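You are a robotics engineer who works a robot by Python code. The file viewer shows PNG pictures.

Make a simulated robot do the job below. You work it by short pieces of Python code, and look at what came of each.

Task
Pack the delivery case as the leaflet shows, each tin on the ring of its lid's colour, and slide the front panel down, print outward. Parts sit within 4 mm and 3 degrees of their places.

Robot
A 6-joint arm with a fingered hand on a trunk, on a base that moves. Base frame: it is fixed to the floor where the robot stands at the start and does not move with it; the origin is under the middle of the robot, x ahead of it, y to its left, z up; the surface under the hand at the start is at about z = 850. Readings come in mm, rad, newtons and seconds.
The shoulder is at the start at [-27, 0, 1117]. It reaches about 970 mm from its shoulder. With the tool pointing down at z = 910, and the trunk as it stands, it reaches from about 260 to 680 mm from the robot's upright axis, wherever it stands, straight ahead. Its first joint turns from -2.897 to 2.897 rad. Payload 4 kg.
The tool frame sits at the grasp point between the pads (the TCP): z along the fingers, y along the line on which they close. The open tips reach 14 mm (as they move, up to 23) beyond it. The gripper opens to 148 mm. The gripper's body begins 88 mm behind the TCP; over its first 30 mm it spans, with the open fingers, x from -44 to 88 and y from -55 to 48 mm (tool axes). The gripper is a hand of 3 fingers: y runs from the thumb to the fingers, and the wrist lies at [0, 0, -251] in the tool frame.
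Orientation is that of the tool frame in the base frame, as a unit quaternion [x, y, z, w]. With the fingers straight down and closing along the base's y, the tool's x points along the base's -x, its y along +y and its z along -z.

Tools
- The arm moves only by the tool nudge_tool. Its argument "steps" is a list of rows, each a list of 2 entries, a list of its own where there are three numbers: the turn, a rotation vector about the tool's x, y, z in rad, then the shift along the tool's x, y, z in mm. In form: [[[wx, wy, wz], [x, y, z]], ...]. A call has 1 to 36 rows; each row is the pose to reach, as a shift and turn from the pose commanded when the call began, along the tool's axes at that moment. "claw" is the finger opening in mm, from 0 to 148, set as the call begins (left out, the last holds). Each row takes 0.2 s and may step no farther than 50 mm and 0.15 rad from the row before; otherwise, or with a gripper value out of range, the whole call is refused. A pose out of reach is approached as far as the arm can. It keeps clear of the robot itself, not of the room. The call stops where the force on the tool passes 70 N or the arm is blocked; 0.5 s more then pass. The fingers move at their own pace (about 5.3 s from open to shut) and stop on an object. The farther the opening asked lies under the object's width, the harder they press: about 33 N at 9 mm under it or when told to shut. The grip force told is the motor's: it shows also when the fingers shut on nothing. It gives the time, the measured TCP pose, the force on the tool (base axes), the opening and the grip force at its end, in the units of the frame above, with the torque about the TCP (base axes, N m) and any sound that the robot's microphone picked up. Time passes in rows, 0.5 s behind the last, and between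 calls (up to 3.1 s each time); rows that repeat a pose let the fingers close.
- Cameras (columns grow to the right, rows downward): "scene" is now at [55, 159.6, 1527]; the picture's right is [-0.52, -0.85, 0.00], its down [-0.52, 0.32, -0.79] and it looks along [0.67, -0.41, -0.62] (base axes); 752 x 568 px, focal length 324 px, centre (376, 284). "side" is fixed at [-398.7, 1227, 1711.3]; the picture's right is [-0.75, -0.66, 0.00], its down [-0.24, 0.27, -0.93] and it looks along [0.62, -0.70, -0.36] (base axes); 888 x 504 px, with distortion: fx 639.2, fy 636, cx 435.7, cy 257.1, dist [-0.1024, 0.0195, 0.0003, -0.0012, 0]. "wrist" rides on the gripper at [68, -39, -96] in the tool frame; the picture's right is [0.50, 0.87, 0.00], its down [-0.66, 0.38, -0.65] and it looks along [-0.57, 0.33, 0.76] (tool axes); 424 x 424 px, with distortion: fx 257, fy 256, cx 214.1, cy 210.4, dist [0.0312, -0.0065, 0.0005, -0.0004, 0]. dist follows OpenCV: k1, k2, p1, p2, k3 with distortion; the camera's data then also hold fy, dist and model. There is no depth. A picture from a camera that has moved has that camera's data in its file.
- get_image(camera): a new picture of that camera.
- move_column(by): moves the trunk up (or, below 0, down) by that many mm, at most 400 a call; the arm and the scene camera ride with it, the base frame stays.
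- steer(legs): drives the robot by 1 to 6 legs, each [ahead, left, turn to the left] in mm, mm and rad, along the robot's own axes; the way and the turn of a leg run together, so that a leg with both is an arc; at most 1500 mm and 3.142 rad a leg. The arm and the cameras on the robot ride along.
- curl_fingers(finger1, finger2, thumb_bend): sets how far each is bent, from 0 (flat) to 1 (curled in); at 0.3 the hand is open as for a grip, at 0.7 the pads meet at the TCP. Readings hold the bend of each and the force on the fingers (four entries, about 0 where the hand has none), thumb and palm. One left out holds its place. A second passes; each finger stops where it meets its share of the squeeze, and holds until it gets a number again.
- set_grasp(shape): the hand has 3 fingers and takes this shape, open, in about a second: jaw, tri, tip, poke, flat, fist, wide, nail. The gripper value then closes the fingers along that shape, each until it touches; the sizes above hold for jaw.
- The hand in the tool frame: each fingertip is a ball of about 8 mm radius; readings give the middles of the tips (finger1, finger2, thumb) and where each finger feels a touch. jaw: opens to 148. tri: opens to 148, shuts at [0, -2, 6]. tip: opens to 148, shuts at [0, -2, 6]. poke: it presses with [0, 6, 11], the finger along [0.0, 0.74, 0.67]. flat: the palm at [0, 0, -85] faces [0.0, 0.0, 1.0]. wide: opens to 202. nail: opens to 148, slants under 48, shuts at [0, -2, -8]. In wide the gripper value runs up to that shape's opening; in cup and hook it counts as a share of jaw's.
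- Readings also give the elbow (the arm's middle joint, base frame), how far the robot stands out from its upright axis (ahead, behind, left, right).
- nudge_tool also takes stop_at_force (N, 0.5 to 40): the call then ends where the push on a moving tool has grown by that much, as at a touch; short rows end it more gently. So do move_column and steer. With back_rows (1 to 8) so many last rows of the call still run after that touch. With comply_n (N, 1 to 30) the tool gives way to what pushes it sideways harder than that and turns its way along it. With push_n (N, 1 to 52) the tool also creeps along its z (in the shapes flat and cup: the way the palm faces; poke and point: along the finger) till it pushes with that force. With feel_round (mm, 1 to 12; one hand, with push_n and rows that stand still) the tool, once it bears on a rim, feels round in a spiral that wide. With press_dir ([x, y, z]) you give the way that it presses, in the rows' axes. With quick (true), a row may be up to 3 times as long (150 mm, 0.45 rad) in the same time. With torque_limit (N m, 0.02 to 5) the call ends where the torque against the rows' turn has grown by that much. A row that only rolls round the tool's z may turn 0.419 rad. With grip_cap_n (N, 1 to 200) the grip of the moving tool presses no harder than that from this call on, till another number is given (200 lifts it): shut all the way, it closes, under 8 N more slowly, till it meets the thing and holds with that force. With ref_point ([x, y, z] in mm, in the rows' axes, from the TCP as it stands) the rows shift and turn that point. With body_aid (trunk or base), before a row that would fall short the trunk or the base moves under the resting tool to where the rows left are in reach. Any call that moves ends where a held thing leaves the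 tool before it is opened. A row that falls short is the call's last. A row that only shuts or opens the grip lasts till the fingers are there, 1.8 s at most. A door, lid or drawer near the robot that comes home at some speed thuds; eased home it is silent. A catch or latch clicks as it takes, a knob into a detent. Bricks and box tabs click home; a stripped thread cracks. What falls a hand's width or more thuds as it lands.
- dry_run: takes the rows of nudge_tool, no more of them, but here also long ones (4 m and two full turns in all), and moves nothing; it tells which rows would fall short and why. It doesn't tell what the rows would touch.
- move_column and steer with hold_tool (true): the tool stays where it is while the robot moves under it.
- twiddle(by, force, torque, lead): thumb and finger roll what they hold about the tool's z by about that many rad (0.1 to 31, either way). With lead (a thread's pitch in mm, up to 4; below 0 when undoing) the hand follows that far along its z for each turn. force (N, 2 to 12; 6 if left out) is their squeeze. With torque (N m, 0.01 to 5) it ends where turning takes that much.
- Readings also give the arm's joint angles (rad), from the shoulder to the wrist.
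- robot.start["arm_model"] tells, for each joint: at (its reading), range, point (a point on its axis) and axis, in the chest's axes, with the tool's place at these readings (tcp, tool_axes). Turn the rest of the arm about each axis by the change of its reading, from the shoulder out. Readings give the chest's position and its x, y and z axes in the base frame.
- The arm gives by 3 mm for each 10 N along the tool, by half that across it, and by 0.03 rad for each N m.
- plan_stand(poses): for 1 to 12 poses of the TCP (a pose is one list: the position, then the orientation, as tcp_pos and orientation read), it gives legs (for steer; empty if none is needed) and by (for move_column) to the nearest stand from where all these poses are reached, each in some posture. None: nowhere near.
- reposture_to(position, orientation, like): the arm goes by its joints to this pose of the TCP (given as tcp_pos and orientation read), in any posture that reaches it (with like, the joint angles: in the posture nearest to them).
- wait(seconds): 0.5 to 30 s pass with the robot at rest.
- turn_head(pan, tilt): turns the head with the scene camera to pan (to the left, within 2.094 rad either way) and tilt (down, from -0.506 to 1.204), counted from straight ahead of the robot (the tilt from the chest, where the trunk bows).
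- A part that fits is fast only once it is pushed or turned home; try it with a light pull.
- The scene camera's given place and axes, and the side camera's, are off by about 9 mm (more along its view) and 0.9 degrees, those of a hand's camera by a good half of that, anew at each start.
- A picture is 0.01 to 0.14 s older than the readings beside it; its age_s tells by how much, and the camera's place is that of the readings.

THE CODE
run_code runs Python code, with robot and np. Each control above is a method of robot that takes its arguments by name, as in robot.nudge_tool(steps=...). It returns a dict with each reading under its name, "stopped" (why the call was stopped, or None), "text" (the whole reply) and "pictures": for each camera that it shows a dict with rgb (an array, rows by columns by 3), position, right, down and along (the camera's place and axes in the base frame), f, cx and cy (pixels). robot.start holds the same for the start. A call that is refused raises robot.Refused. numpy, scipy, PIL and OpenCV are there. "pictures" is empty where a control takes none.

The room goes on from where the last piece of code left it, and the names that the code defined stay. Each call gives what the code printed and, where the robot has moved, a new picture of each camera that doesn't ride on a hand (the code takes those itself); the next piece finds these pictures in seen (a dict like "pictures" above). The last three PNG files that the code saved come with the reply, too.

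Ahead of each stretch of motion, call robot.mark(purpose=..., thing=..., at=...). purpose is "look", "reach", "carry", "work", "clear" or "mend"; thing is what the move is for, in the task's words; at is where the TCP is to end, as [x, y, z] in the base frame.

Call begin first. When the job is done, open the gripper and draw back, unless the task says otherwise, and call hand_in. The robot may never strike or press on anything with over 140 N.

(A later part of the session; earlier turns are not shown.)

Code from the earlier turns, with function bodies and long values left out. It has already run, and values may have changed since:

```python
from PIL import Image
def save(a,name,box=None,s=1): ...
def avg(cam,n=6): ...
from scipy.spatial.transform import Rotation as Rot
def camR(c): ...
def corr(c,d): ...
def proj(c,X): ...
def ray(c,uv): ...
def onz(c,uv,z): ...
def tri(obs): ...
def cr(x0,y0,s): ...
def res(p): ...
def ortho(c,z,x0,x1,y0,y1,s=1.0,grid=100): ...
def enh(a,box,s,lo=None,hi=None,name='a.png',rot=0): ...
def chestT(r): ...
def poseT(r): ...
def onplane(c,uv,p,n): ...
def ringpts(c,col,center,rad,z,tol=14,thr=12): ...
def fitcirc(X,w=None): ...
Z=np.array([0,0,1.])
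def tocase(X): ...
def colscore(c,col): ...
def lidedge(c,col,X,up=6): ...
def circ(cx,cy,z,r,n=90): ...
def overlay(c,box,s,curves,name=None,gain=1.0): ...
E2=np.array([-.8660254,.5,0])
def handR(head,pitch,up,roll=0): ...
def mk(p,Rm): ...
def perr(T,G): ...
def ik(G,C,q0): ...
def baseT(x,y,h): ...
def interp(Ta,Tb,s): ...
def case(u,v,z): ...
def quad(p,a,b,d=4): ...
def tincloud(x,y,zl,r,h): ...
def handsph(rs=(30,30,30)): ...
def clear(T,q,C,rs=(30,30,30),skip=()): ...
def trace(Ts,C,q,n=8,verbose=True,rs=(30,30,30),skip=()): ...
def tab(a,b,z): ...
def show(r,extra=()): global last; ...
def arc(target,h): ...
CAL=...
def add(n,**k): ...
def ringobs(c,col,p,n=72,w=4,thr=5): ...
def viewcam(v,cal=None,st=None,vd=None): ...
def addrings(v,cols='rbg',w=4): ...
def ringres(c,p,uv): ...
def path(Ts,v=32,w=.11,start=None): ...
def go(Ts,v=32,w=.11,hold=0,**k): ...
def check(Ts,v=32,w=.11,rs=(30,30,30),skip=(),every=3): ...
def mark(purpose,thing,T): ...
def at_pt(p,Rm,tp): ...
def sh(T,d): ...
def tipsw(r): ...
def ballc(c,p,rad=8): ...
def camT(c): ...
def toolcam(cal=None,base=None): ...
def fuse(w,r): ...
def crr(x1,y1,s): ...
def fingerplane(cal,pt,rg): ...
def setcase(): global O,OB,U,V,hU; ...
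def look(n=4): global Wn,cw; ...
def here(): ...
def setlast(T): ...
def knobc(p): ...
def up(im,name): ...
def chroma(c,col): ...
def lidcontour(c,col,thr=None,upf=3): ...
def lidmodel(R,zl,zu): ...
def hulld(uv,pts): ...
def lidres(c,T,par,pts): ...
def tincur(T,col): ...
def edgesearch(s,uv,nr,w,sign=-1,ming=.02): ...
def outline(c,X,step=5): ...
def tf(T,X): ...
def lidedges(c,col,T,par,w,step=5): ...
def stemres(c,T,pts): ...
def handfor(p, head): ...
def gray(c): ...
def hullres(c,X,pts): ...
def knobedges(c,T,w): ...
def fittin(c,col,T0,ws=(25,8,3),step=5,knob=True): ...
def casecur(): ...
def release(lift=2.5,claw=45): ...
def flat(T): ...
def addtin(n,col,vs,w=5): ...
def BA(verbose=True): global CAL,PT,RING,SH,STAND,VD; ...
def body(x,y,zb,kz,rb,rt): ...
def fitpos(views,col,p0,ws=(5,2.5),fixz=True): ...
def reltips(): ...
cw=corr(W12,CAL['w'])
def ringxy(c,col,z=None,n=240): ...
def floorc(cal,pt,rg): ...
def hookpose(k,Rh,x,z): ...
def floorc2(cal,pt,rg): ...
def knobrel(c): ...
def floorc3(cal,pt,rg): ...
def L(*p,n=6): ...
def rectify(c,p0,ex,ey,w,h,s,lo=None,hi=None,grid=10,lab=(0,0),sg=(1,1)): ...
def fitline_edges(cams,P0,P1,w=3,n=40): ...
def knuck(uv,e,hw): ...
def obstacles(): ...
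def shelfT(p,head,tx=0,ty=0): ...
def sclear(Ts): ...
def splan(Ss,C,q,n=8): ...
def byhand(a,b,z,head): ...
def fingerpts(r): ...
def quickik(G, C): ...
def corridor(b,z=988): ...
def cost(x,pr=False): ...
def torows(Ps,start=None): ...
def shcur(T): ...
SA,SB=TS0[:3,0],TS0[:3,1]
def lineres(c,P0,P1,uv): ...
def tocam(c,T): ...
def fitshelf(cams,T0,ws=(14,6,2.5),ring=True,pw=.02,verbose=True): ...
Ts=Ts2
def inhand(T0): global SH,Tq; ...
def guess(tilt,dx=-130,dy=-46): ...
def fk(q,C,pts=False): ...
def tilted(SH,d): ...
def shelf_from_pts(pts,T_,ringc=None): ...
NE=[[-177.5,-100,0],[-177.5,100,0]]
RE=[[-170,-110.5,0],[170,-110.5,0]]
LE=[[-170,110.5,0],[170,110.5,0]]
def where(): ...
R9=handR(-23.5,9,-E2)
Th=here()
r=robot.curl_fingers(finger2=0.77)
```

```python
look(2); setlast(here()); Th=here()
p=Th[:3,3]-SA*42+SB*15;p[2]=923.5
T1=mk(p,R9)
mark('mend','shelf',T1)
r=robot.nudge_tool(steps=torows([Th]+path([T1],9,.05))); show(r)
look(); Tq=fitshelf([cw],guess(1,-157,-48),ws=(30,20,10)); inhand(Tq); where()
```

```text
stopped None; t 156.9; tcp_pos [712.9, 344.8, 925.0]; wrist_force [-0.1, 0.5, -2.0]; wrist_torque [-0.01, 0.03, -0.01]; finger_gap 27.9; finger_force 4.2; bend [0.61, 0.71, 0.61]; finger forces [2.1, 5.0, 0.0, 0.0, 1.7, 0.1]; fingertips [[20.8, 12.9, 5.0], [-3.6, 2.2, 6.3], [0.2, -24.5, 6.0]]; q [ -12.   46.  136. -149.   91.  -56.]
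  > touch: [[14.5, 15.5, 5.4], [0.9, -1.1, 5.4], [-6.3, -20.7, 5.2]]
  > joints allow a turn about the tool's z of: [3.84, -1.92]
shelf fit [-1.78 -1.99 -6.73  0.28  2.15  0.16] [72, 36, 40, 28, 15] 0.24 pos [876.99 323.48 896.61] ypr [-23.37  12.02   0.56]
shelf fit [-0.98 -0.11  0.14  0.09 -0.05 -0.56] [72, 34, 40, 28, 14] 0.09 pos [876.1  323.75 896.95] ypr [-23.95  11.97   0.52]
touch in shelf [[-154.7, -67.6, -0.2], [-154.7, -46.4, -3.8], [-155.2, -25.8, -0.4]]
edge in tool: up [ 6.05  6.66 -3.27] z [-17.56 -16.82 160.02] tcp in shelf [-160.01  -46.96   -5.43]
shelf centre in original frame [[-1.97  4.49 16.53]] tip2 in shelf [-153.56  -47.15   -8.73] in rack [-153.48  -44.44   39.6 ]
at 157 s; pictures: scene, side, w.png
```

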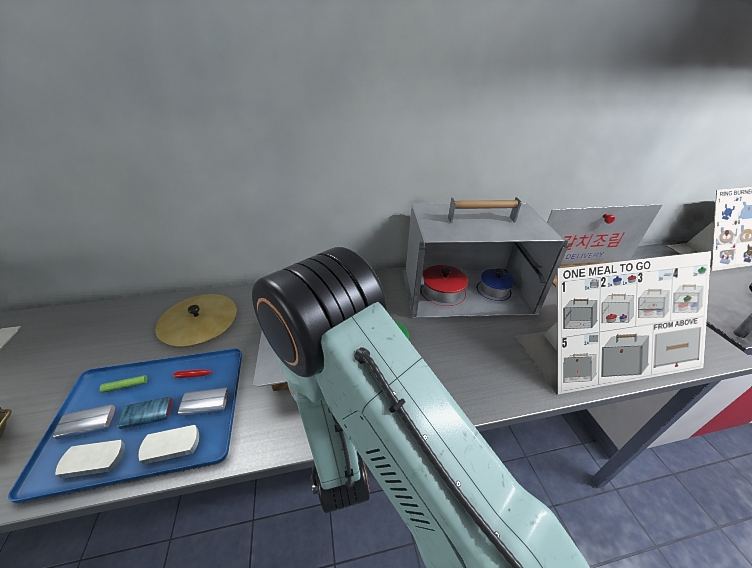

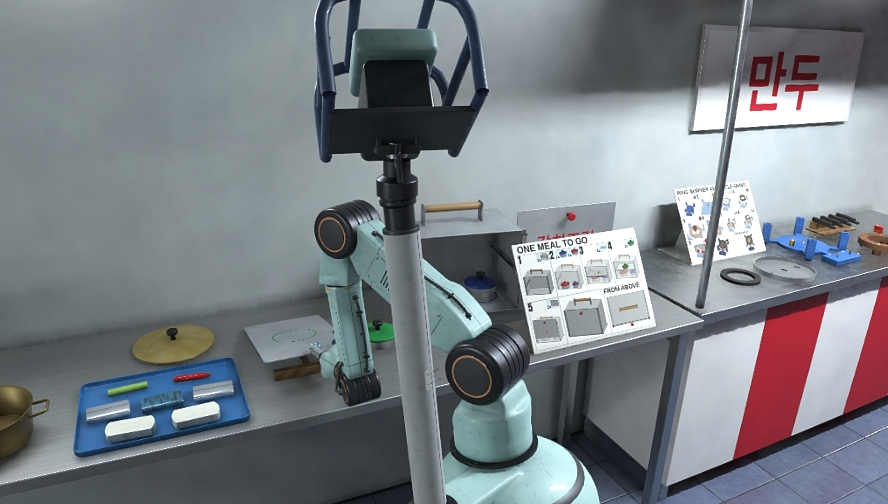

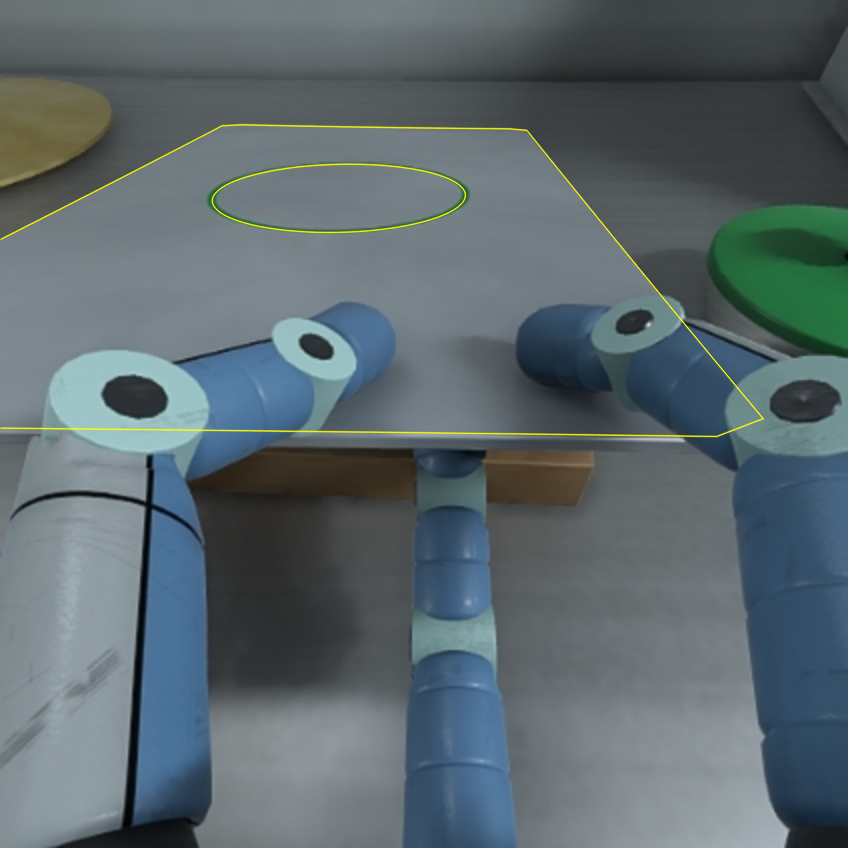

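```python
setlast(here()); Th=here()
p=Th[:3,3]+SA*5;p[2]=923.4
R9=handR(-24.0,9,-E2);T1=mk(p,R9)
mark('mend','shelf',T1)
r=robot.nudge_tool(steps=torows([interp(Th,T1,s) for s in np.linspace(0,1,9)[1:]]),claw=94); show(r)
look(2); Tq=fitshelf([cw],sh(Ts,-SA*4+SB*4),ws=(30,20,10)); inhand(Tq); where()
```

```text
stopped None; t 158.9; tcp_pos [715.8, 346.0, 923.0]; wrist_force [-1.7, 1.1, 5.7]; wrist_torque [0.16, 0.3, -0.02]; finger_gap 99.1; finger_force 0.1; bend [0.44, 0.41, 0.44]; finger forces [0.1, 7.0, 0.0, 0.0, 0.1, 0.0]; fingertips [[47.7, 28.9, 5.8], [-53.2, 30.1, 5.9], [-0.8, -55.0, 5.9]]; q [ -12.   45.  136. -149.   89.  -57.]
  > touch: [-, [-66.9, 39.5, -13.4], -]
  > joints allow a turn about the tool's z of: [3.84, -1.92]
shelf fit [ 1.87  1.89 -1.23  0.06  0.05  0.63] [63, 40, 40, 26, 26] 0.09 pos [876.56 325.1  879.19] ypr [-24.03   0.01   0.12]
shelf fit [-0.18  0.02  0.06 -0.04 -0.01  0.03] [63, 40, 40, 28, 25] 0.07 pos [876.41 325.2  879.25] ypr [-24.    -0.01   0.08]
touch in shelf [[-180.6, -47.7, -29.7]]
edge in tool: up [-48.02 -47.68 -18.19] z [-15.75 -14.89 159.65] tcp in shelf [-154.43  -46.56   44.61]
shelf centre in original frame [[-2.3   5.91 -1.17]] tip2 in shelf [-159.57  -45.97  -17.42] in rack [-161.35  -41.89  -18.5 ]
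at 159 s; pictures: scene, side, w.png
```

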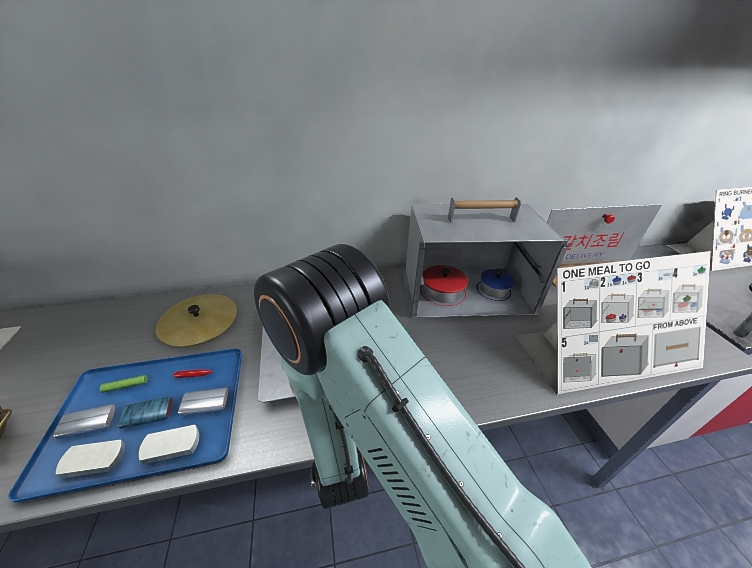

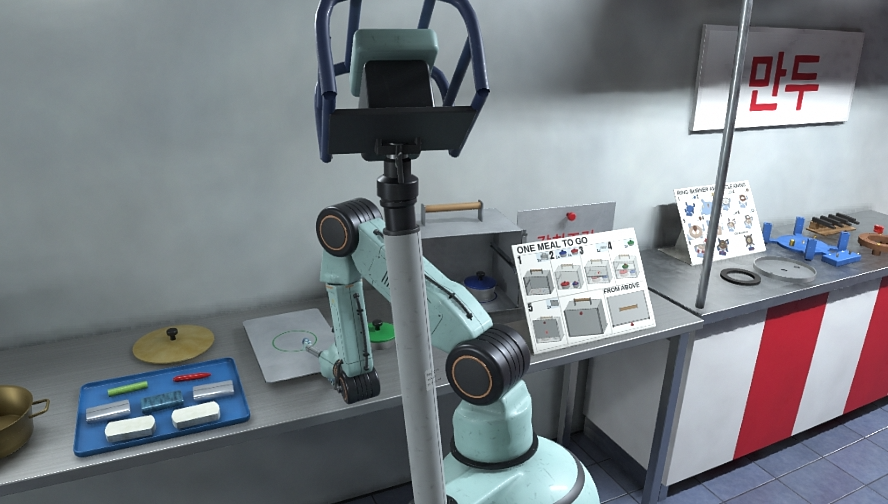

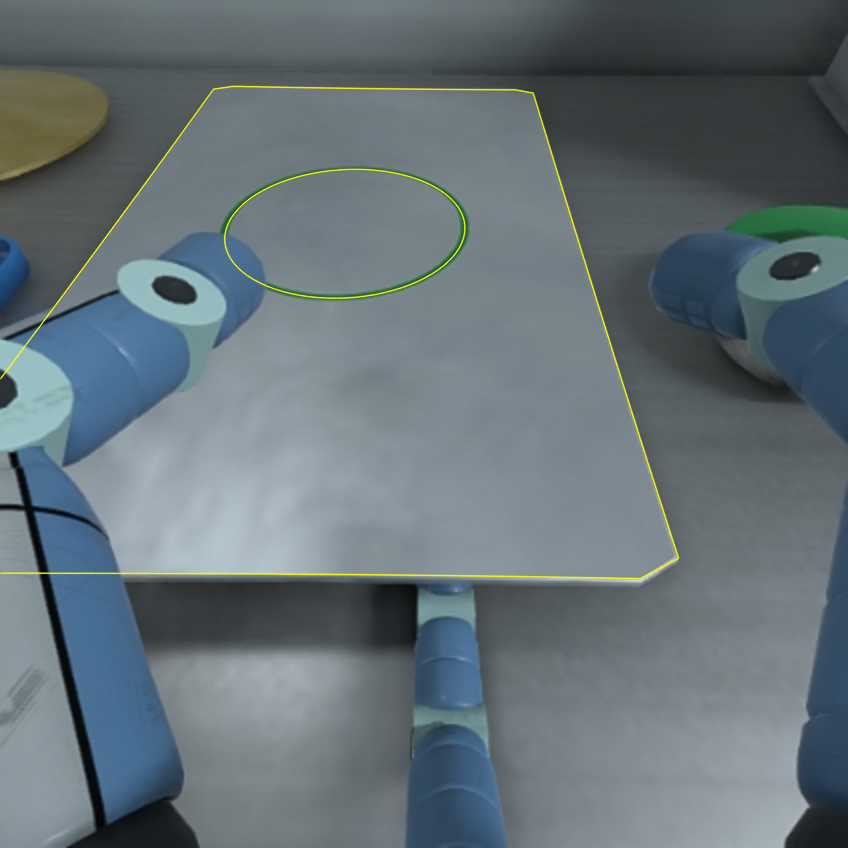

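```python
old=cw['rgb'].copy(); look()
Image.fromarray(np.hstack([old[270:424,180:270],cw['rgb'][270:424,180:270]])).resize((900,770),Image.BICUBIC).save('w.png'); print(here()[:3,3])
```

```text
[716.37 345.43 923.78]
at 159 s; pictures: w.png
```

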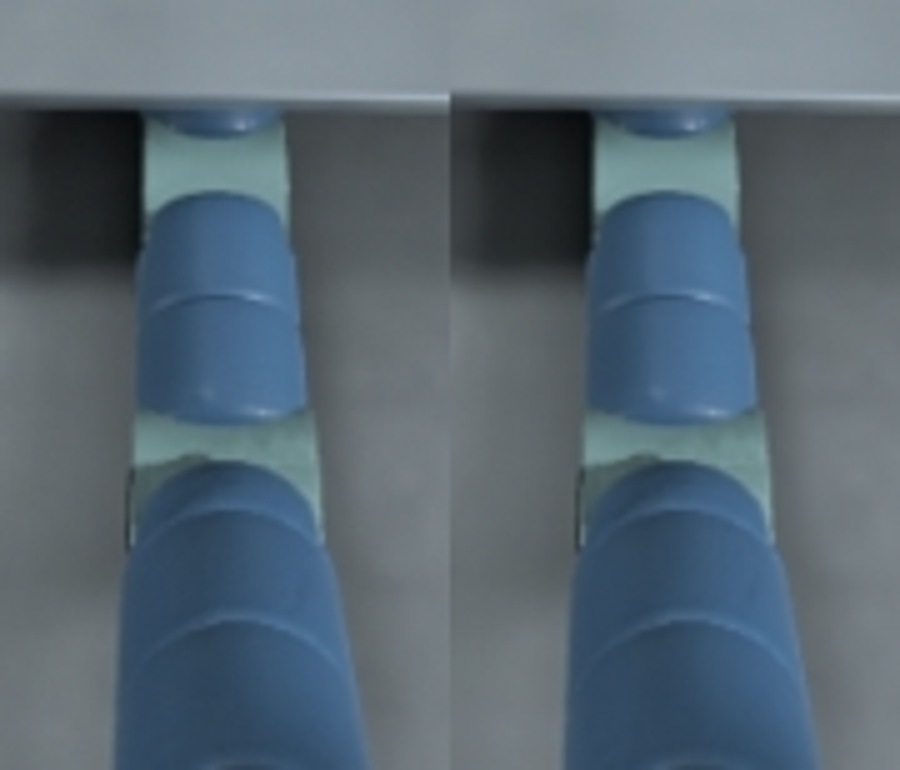

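```python
setlast(here()); Th=here()
R6=handR(-24.0,6,-E2)
p=Th[:3,3].copy();p[2]=930.0
T1=mk(p+SA*3-Z*2,R9);T2=mk(p+SA*19-SB*3,R6)
mark('reach','shelf',T2)
r=go([T1,T2],v=6,w=.03)
look(2); inhand(Tq); where()
```

```text
stopped None; t 160.5; tcp_pos [733.4, 333.9, 927.4]; wrist_force [-0.6, -0.7, -1.0]; wrist_torque [0.03, 0.06, 0.0]; finger_gap 95.4; finger_force 0.0; bend [0.44, 0.44, 0.44]; finger forces [0.0, 1.8, 0.0, 0.0, 0.0, 0.1]; fingertips [[47.7, 28.9, 5.8], [-48.1, 28.0, 5.8], [-0.8, -55.0, 5.9]]; q [ -11.   47.  133. -150.   91.  -57.]
  > touch: [-, [-45.3, 25.1, 9.0], -]
  > joints allow a turn about the tool's z of: [4.014, -1.92]
rows 6 err mm [ 1.02 -0.87 -2.6 ] deg [-0.01 -0.29 -0.48]
shelf fit [-10.22   2.29  12.66  -1.26   2.18  -1.63] [44, 7, 39, 10, 6] 0.1 pos [868.   331.43 891.91] ypr [-25.66   2.16  -1.21]
touch in shelf [[-117.7, -55.1, -22.7]]
edge in tool: up [-32.04 -34.   -21.84] z [-53.1  -50.89 125.05] tcp in shelf [-123.39  -57.25   29.55]
shelf centre in original frame [[-12.54   8.08  11.5 ]] tip2 in shelf [-121.33  -55.6   -26.23] in rack [-135.69  -45.95   -8.82]
at 161 s; pictures: scene, side, w.png
```

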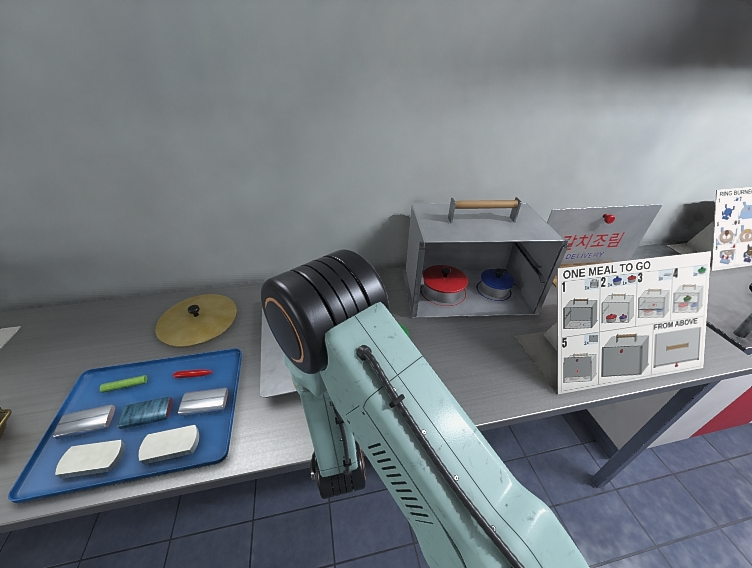

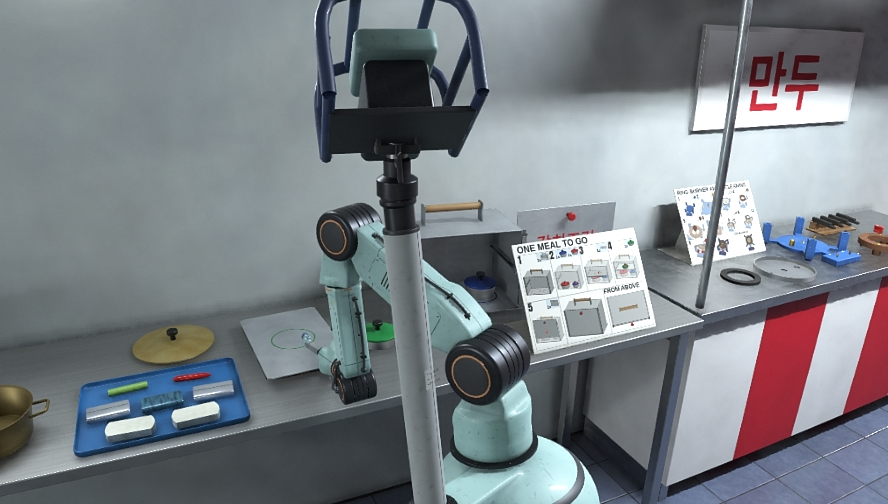

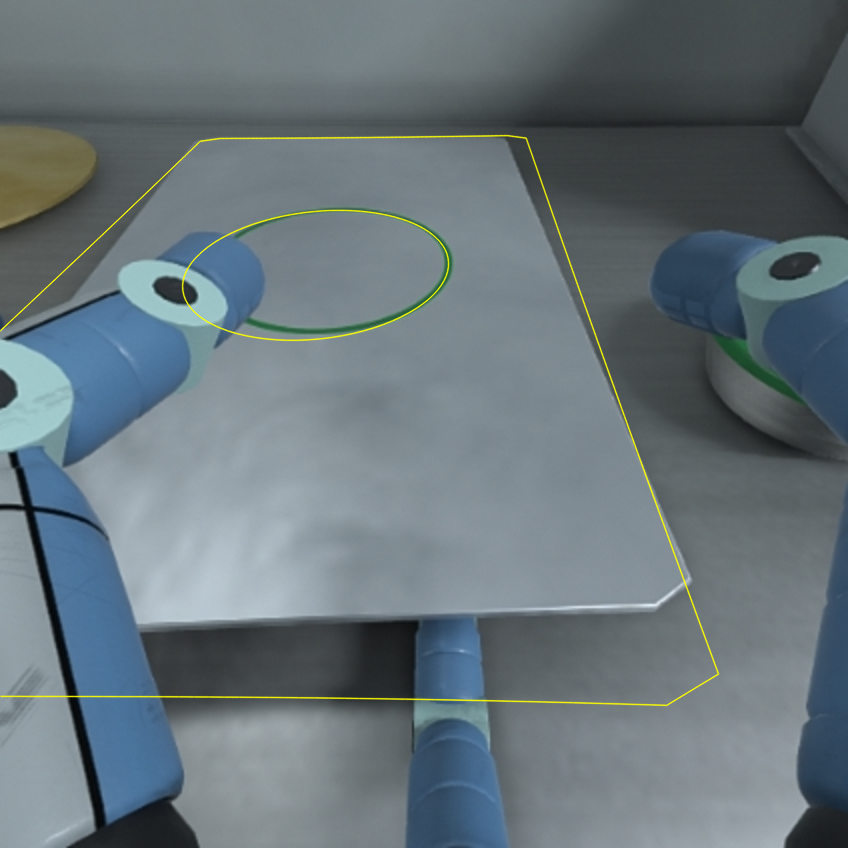

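```python
look()
Tg=shelf_from_pts([(NE,(145,627)),(NE,(655,606)),(RE,(690,578)),(RE,(505,138)),(LE,(205,140)),(LE,(68,300))],sh(Ts,SA*10),[(449,265),(335,210),(320,331)])
inhand(Tg); where()
```

```text
[-0.   0.1  0.  -0.   0.   0.  -0.6  0.5 -0.3 -0.5  0.8 -0.4 -0.7 -0.7  0. ]
shelf fit [ 1.99 -0.68 -0.66  0.6  -0.74  0.56] [56, 40, 40, 24, 20] 0.07 pos [887.82 321.23 880.2 ] ypr [-22.02   0.72   0.08]
touch in shelf [[-143.8, -45.9, -7.1]]
edge in tool: up [-47.47 -47.83 -32.12] z [-22.85 -27.11 151.8 ] tcp in shelf [-148.27  -46.66   45.28]
shelf centre in original frame [[ 9.72  7.07 -0.24]] tip2 in shelf [-147.58  -46.26  -10.55] in rack [-135.69  -45.95   -8.82]
at 161 s; pictures: w.png
```

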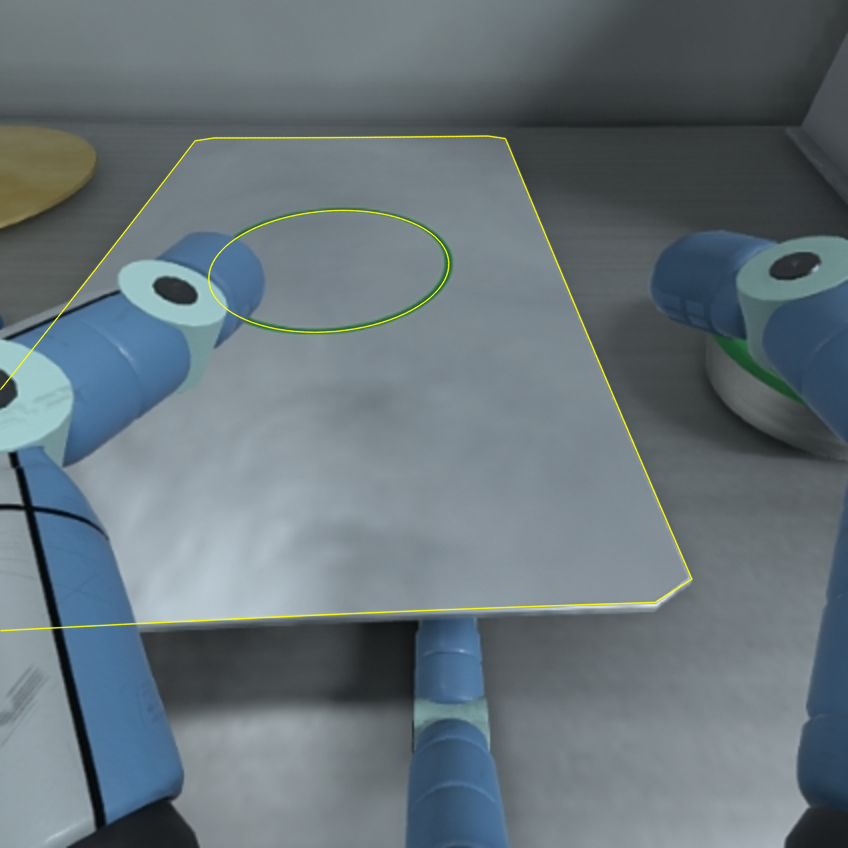

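```python
setlast(here()); Th=here()
R8=handR(-23.0,8,-E2)
p=Th[:3,3].copy();p[2]=923.3
T1=mk(p+Z*.5,interp(Th,mk(p,R8),.6)[:3,:3]);T2=mk(p+SA*18.3-SB*1,R8)
mark('reach','shelf',T2)
r=go([T1,T2],v=5,w=.03)
look(); inhand(Tq); where()
```

```text
stopped None; t 162.4; tcp_pos [748.9, 324.6, 924.9]; wrist_force [-0.5, 0.1, -0.8]; wrist_torque [-0.01, 0.04, 0.03]; finger_gap 95.4; finger_force 0.1; bend [0.44, 0.45, 0.45]; finger forces [0.1, 1.3, 0.1, 0.1, 0.1, 0.1]; fingertips [[47.7, 28.9, 5.8], [-47.6, 26.5, 6.1], [-0.8, -55.0, 5.9]]; q [  -8.   46.  131. -154.   87.  -59.]
  > touch: [-, [-43.8, 24.1, 7.7], -]
  > joints allow a turn about the tool's z of: [4.014, -1.92]
rows 7 err mm [-0.7  -0.14  1.6 ] deg [-0.21 -0.24 -0.09]
shelf fit [14.3   1.72  0.16 -0.14 -0.73  1.72] [57, 39, 40, 25, 14] 0.06 pos [901.73 317.47 880.18] ypr [-20.3   -0.    -0.05]
touch in shelf [[-144.5, -45.7, -6.0]]
edge in tool: up [-48.19 -48.68 -24.76] z [-23.17 -27.99 150.27] tcp in shelf [-145.49  -46.65   44.58]
shelf centre in original frame [[23.93  9.45 -0.27]] tip2 in shelf [-147.03  -45.51  -10.1 ] in rack [-119.21  -47.13  -10.17]
at 162 s; pictures: scene, side, w.png
```

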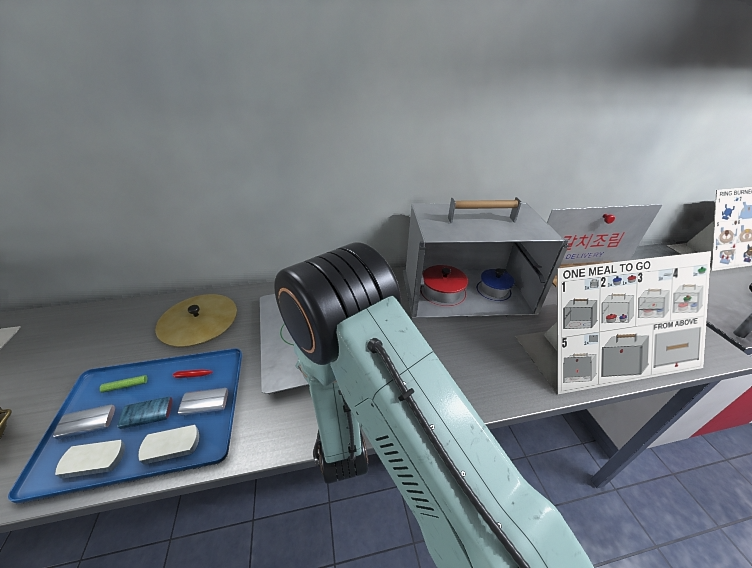

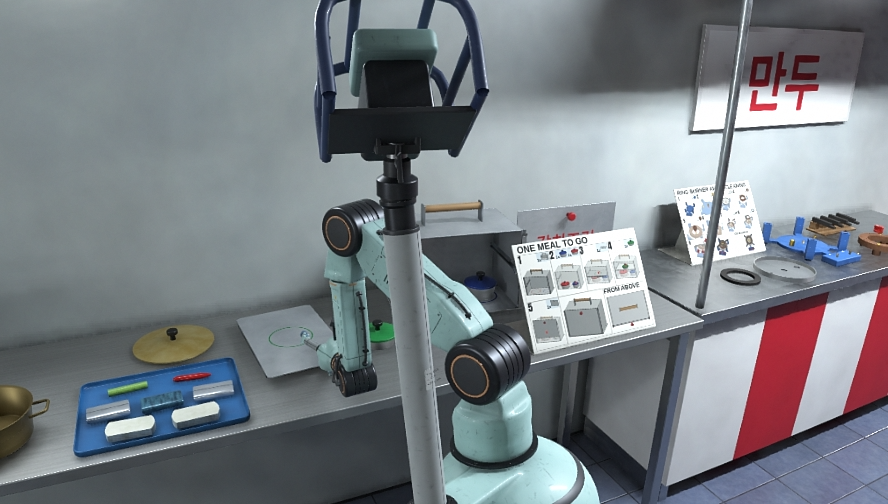

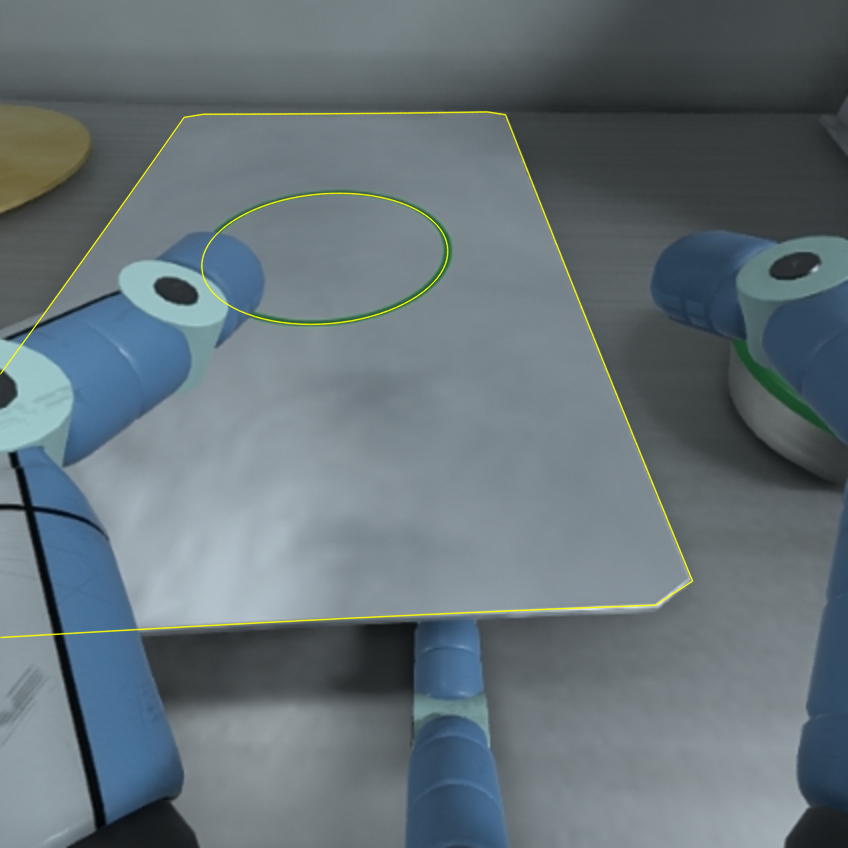

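```python
setlast(here()); Th=here()
dv=Th[:3,2]*[1,1,0];dv=dv/np.linalg.norm(dv)*31-Z*4+SB*4
T1=sh(Th,dv)
rows=torows([sh(Th,dv*s) for s in np.cumsum([4,6.5,6.5,6.2,4.8,3])/31])
mark('reach','shelf',T1)
r1=robot.curl_fingers(finger2=0.88)
if r1['bend'][1]>0.555:
    r=robot.nudge_tool(steps=rows); show(r1); show(r)
else: show(r1)
look(2); 
overlay(cw,(0,0,424,424),2,shcur(guess(4,-139,-46)),'w.png',1.0);
```

```text
stopped None; t 163.3; tcp_pos [748.9, 324.6, 924.8]; wrist_force [-0.1, 0.1, -1.5]; wrist_torque [-0.01, 0.02, 0.0]; finger_gap 80.9; finger_force 0.7; bend [0.44, 0.54, 0.45]; finger forces [0.1, 1.8, 0.0, 0.0, 0.1, 0.0]; fingertips [[47.7, 28.9, 5.8], [-32.8, 18.9, 7.0], [-0.8, -55.0, 5.9]]; q [  -8.   46.  131. -154.   87.  -59.]
  > mean force: [-0.34, -0.15, -1.17]
  > touch: [-, [-29.8, 14.8, 9.8], -]
at 163 s; pictures: scene, side, w.png
```

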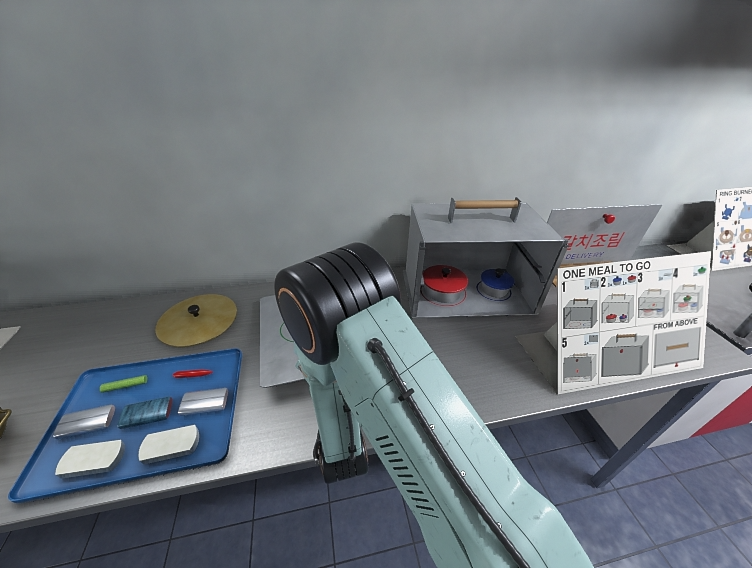

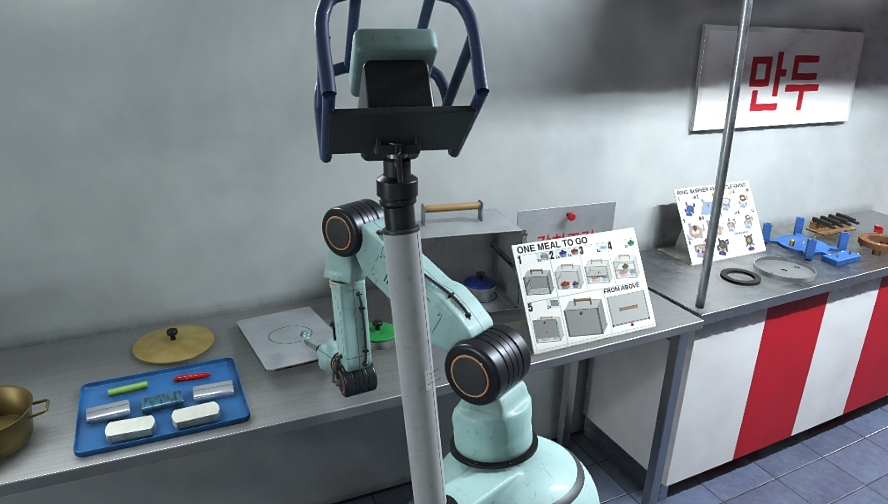

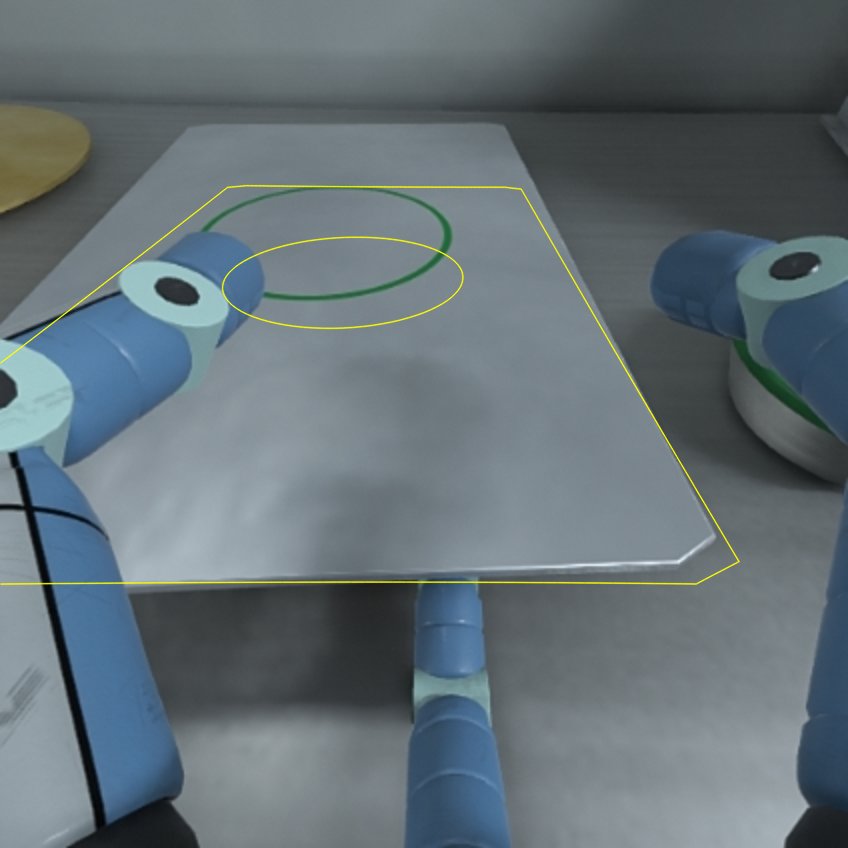

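```python
look(1)
best=None
Tflat=Tq.copy()
for tl in (5,7,9,11,14):
    Tg=Tflat@mk([84,0,-3],Rot.from_euler('Y',tl,degrees=True).as_matrix())@mk([-84,0,3],np.eye(3))
    fitshelf([cw],Tg,ws=(10,5,2.5))
overlay(cw,(0,0,424,424),2,[],'w.png',1.0);
```

```text
shelf fit [ 3.17 -0.32 -1.64  0.31 -0.64 -0.03] [58, 40, 40, 28, 20] 0.07 pos [904.99 315.92 885.58] ypr [-20.33   4.35   0.26]
shelf fit [ 3.17 -0.32 -4.46  0.31 -2.64 -0.02] [58, 40, 40, 28, 20] 0.08 pos [904.99 315.92 885.58] ypr [-20.33   4.35   0.26]
shelf fit [ 3.27 -0.32 -7.28  0.31 -4.64 -0.02] [58, 40, 40, 28, 20] 0.08 pos [904.99 315.92 885.58] ypr [-20.33   4.35   0.26]
shelf fit [  3.48  -0.32 -10.1    0.31  -6.65  -0.01] [58, 40, 40, 28, 21] 0.09 pos [905.   315.92 885.58] ypr [-20.33   4.35   0.26]
shelf fit [  3.93  -0.3  -14.31   0.3   -9.66   0.01] [58, 40, 40, 28, 20] 0.08 pos [904.97 315.95 885.58] ypr [-20.31   4.34   0.25]
at 163 s; pictures: w.png
```

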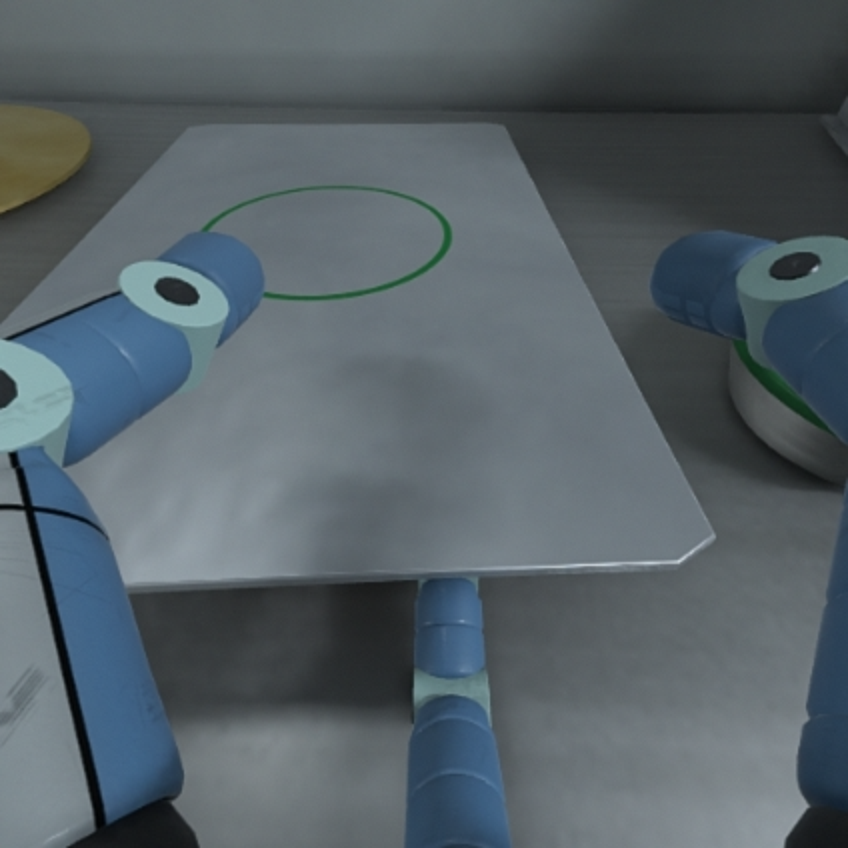

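```python
r1=robot.wait(seconds=0.5)
lat=np.array(r1['fingertips'][1])@[.5,.866,0]
if r1['bend'][1]>=0.585 and abs(lat)<2.5:
    r=robot.nudge_tool(steps=rows); show(r1); show(r)
else: show(r1)
print(lat)
look(1); overlay(cw,(0,0,424,424),2,[],'w.png',1.0);
```

```text
stopped None; t 163.8; tcp_pos [748.9, 324.6, 924.8]; wrist_force [-0.9, -0.6, -0.9]; wrist_torque [0.01, 0.02, 0.0]; finger_gap 80.9; finger_force 0.6; bend [0.44, 0.54, 0.45]; finger forces [0.1, 1.7, 0.1, 0.0, 0.1, 0.0]; fingertips [[47.7, 28.9, 5.8], [-32.8, 18.9, 7.0], [-0.8, -55.0, 5.9]]; q [  -8.   46.  131. -154.   87.  -59.]
  > mean force: [-0.52, 0.2, -1.52]
  > touch: [-, [-30.5, 15.0, 10.4], -]
-0.03259999999999996
at 164 s; pictures: scene, side, w.png
```

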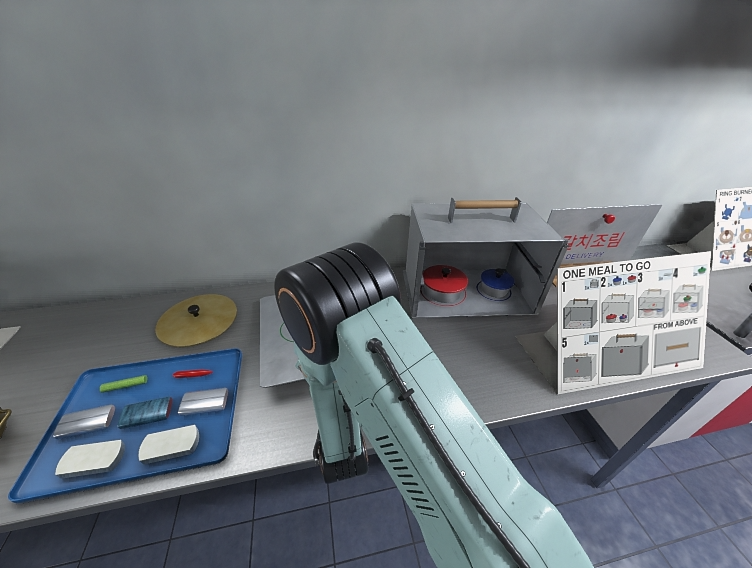

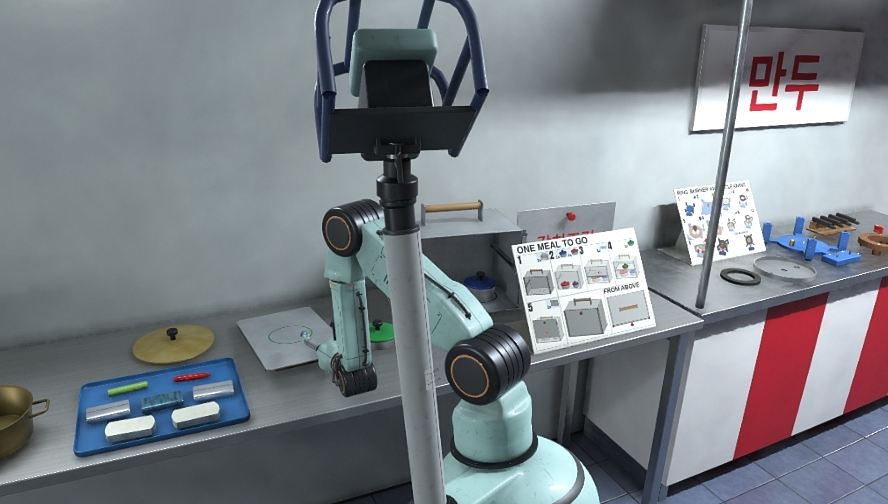

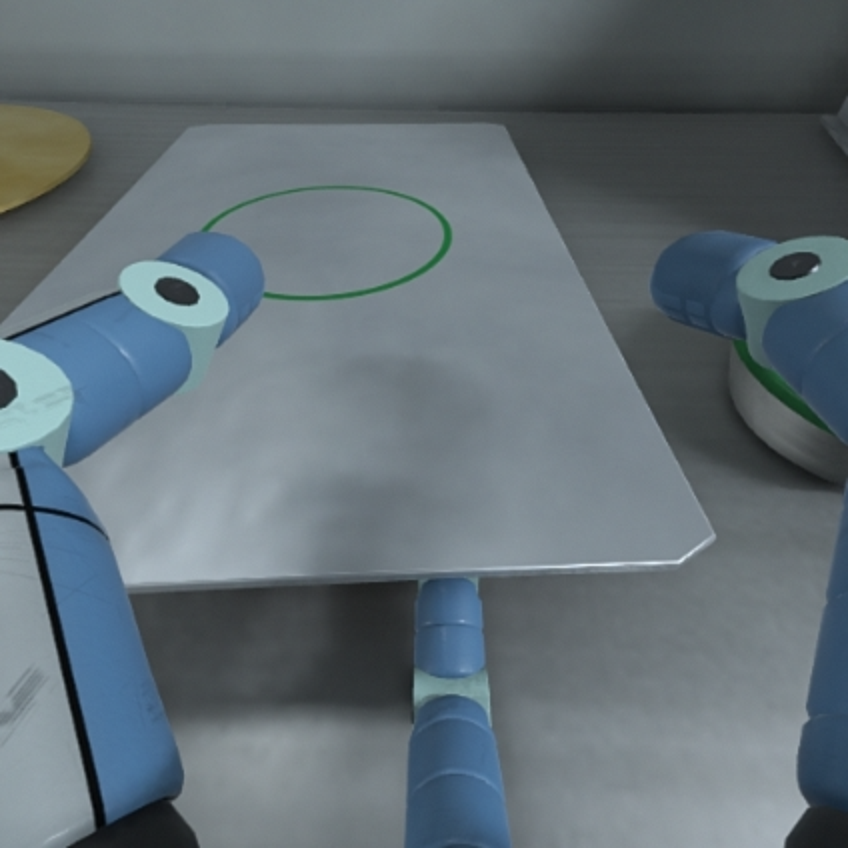

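```python
look(); inhand(Tflat@mk([87,0,-3],Rot.from_euler('Y',4.3,degrees=True).as_matrix())@mk([-84,0,3],np.eye(3)))
Ti=np.linalg.inv(Ts)
for nm,p,z in (('lid R',(92,145),858),('lid R2',(60,183),858),('lid R3',(60,115),858),('wall L',(150,106),851),('wall M',(450,111),851),('wall R',(780,113),851)):
    print(nm,tf(Ti,np.atleast_2d(onz(cw,np.array(p)/2,z))))
cs=corr(avg('scene',4),CAL['s']); cd=corr(avg('side',4),CAL['d'])
cur=[tf(Ts,np.linspace([304,-300,-29.4],[304,400,-29.4],20))]
overlay(cs,(100,230,420,400),4,cur,'s.png',1.3);overlay(cd,(100,250,440,400),4,cur,'d.png',1.5);overlay(cw,(0,0,424,140),3,[],'w.png',2.0);
```

```text
shelf fit [ 0.15 -0.32 -0.91  0.31  0.06 -0.01] [58, 40, 40, 28, 20] 0.08 pos [904.93 315.94 885.55] ypr [-20.32   4.36   0.26]
touch in shelf [[-143.1, -44.4, -6.5]]
edge in tool: up [-29.37 -29.41 -19.02] z [-21.62 -26.49 153.08] tcp in shelf [-151.55  -46.2    27.92]
lid R [[192.51 208.64 -22.8 ]]
lid R2 [[131.89 201.81 -22.74]]
lid R3 [[247.78 258.56 -22.89]]
wall L [[294.59 208.41 -29.88]]
wall M [[298.5  -49.84 -29.6 ]]
wall R [[ 298.26 -329.19  -29.29]]
at 164 s; pictures: s.png, d.png, w.png
```

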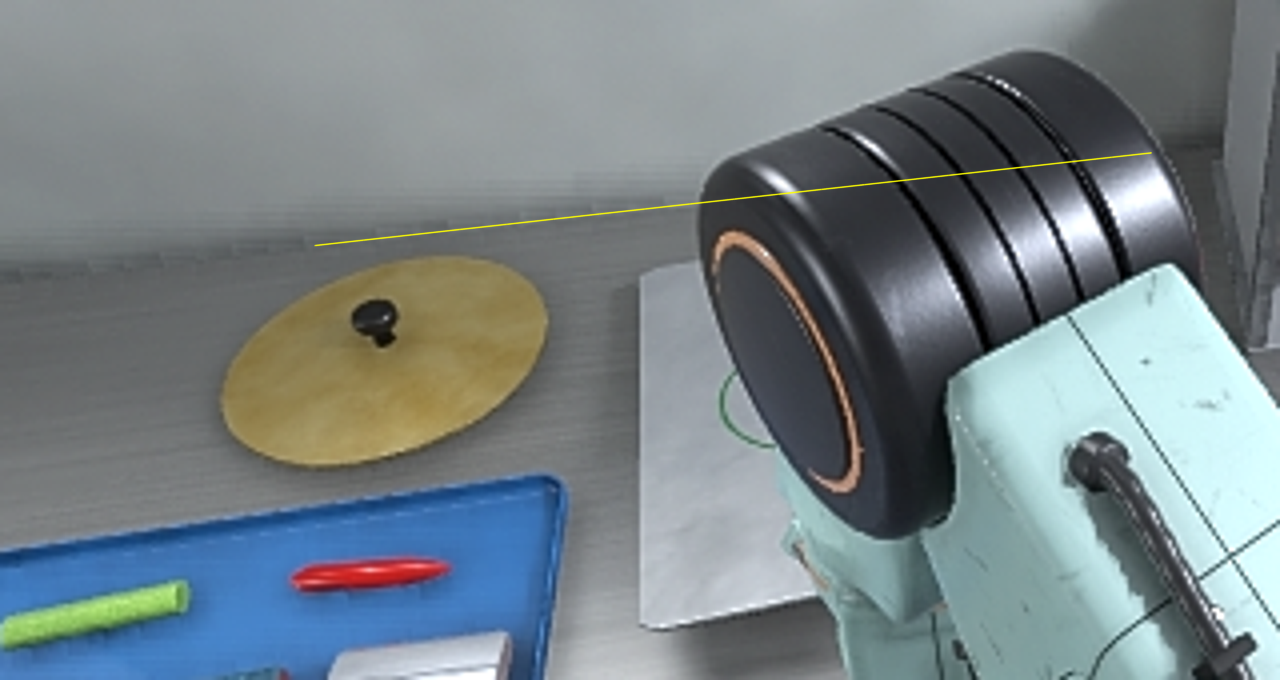

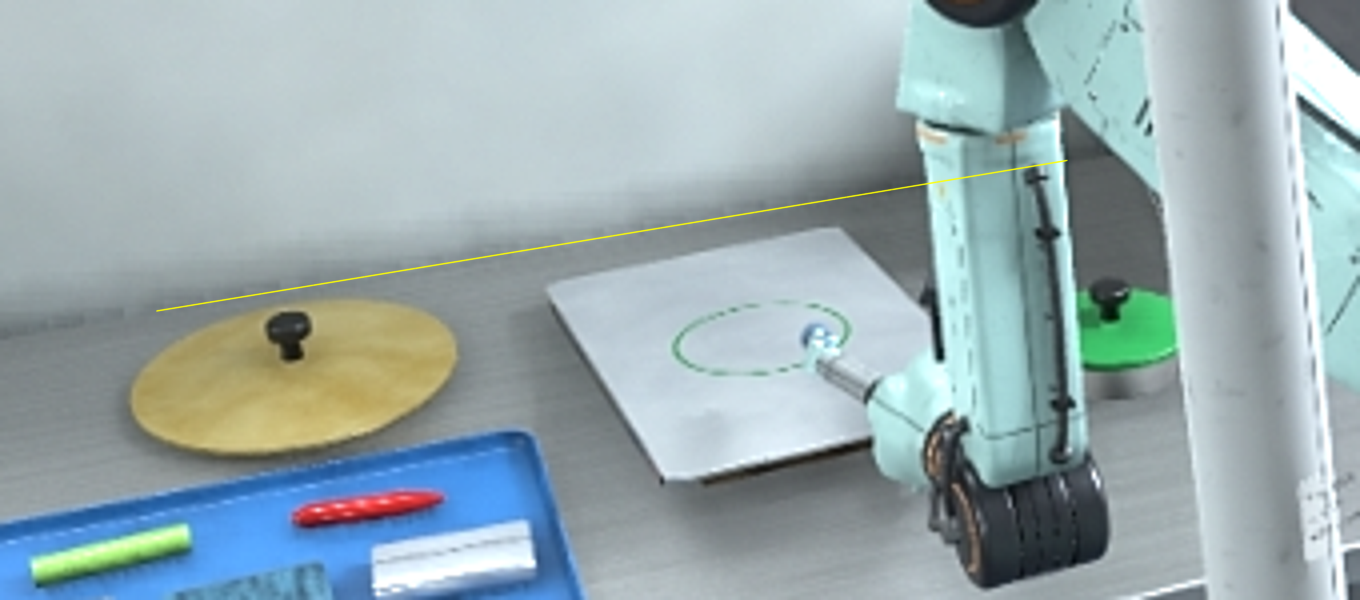

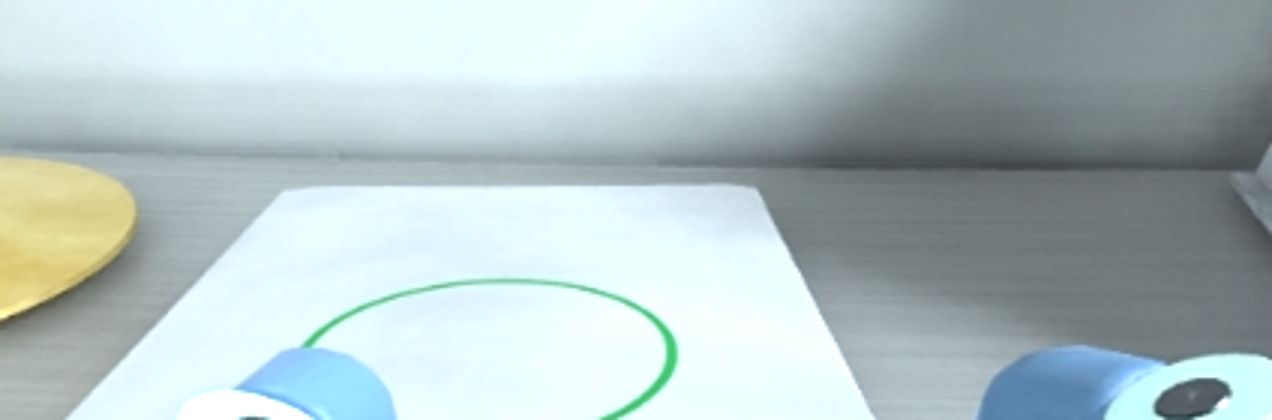

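```python
r=robot.curl_fingers(finger2=0.755); show(r)
look(1); overlay(cw,(0,0,424,424),2,[],'w.png',1.0);
```

```text
stopped None; t 164.7; tcp_pos [748.8, 324.6, 924.8]; wrist_force [-0.5, 0.5, -2.5]; wrist_torque [-0.02, 0.06, 0.02]; finger_gap 80.9; finger_force 0.9; bend [0.44, 0.59, 0.45]; finger forces [0.1, 1.9, 0.0, 0.0, 0.0, 0.1]; fingertips [[47.7, 28.9, 5.8], [-22.8, 14.1, 7.7], [-0.8, -55.0, 5.9]]; q [  -8.   46.  131. -154.   87.  -59.]
  > mean force: [-0.45, 0.16, -1.09]
  > touch: [-, [-21.1, 10.6, 13.1], -]
at 165 s; pictures: scene, side, w.png
```

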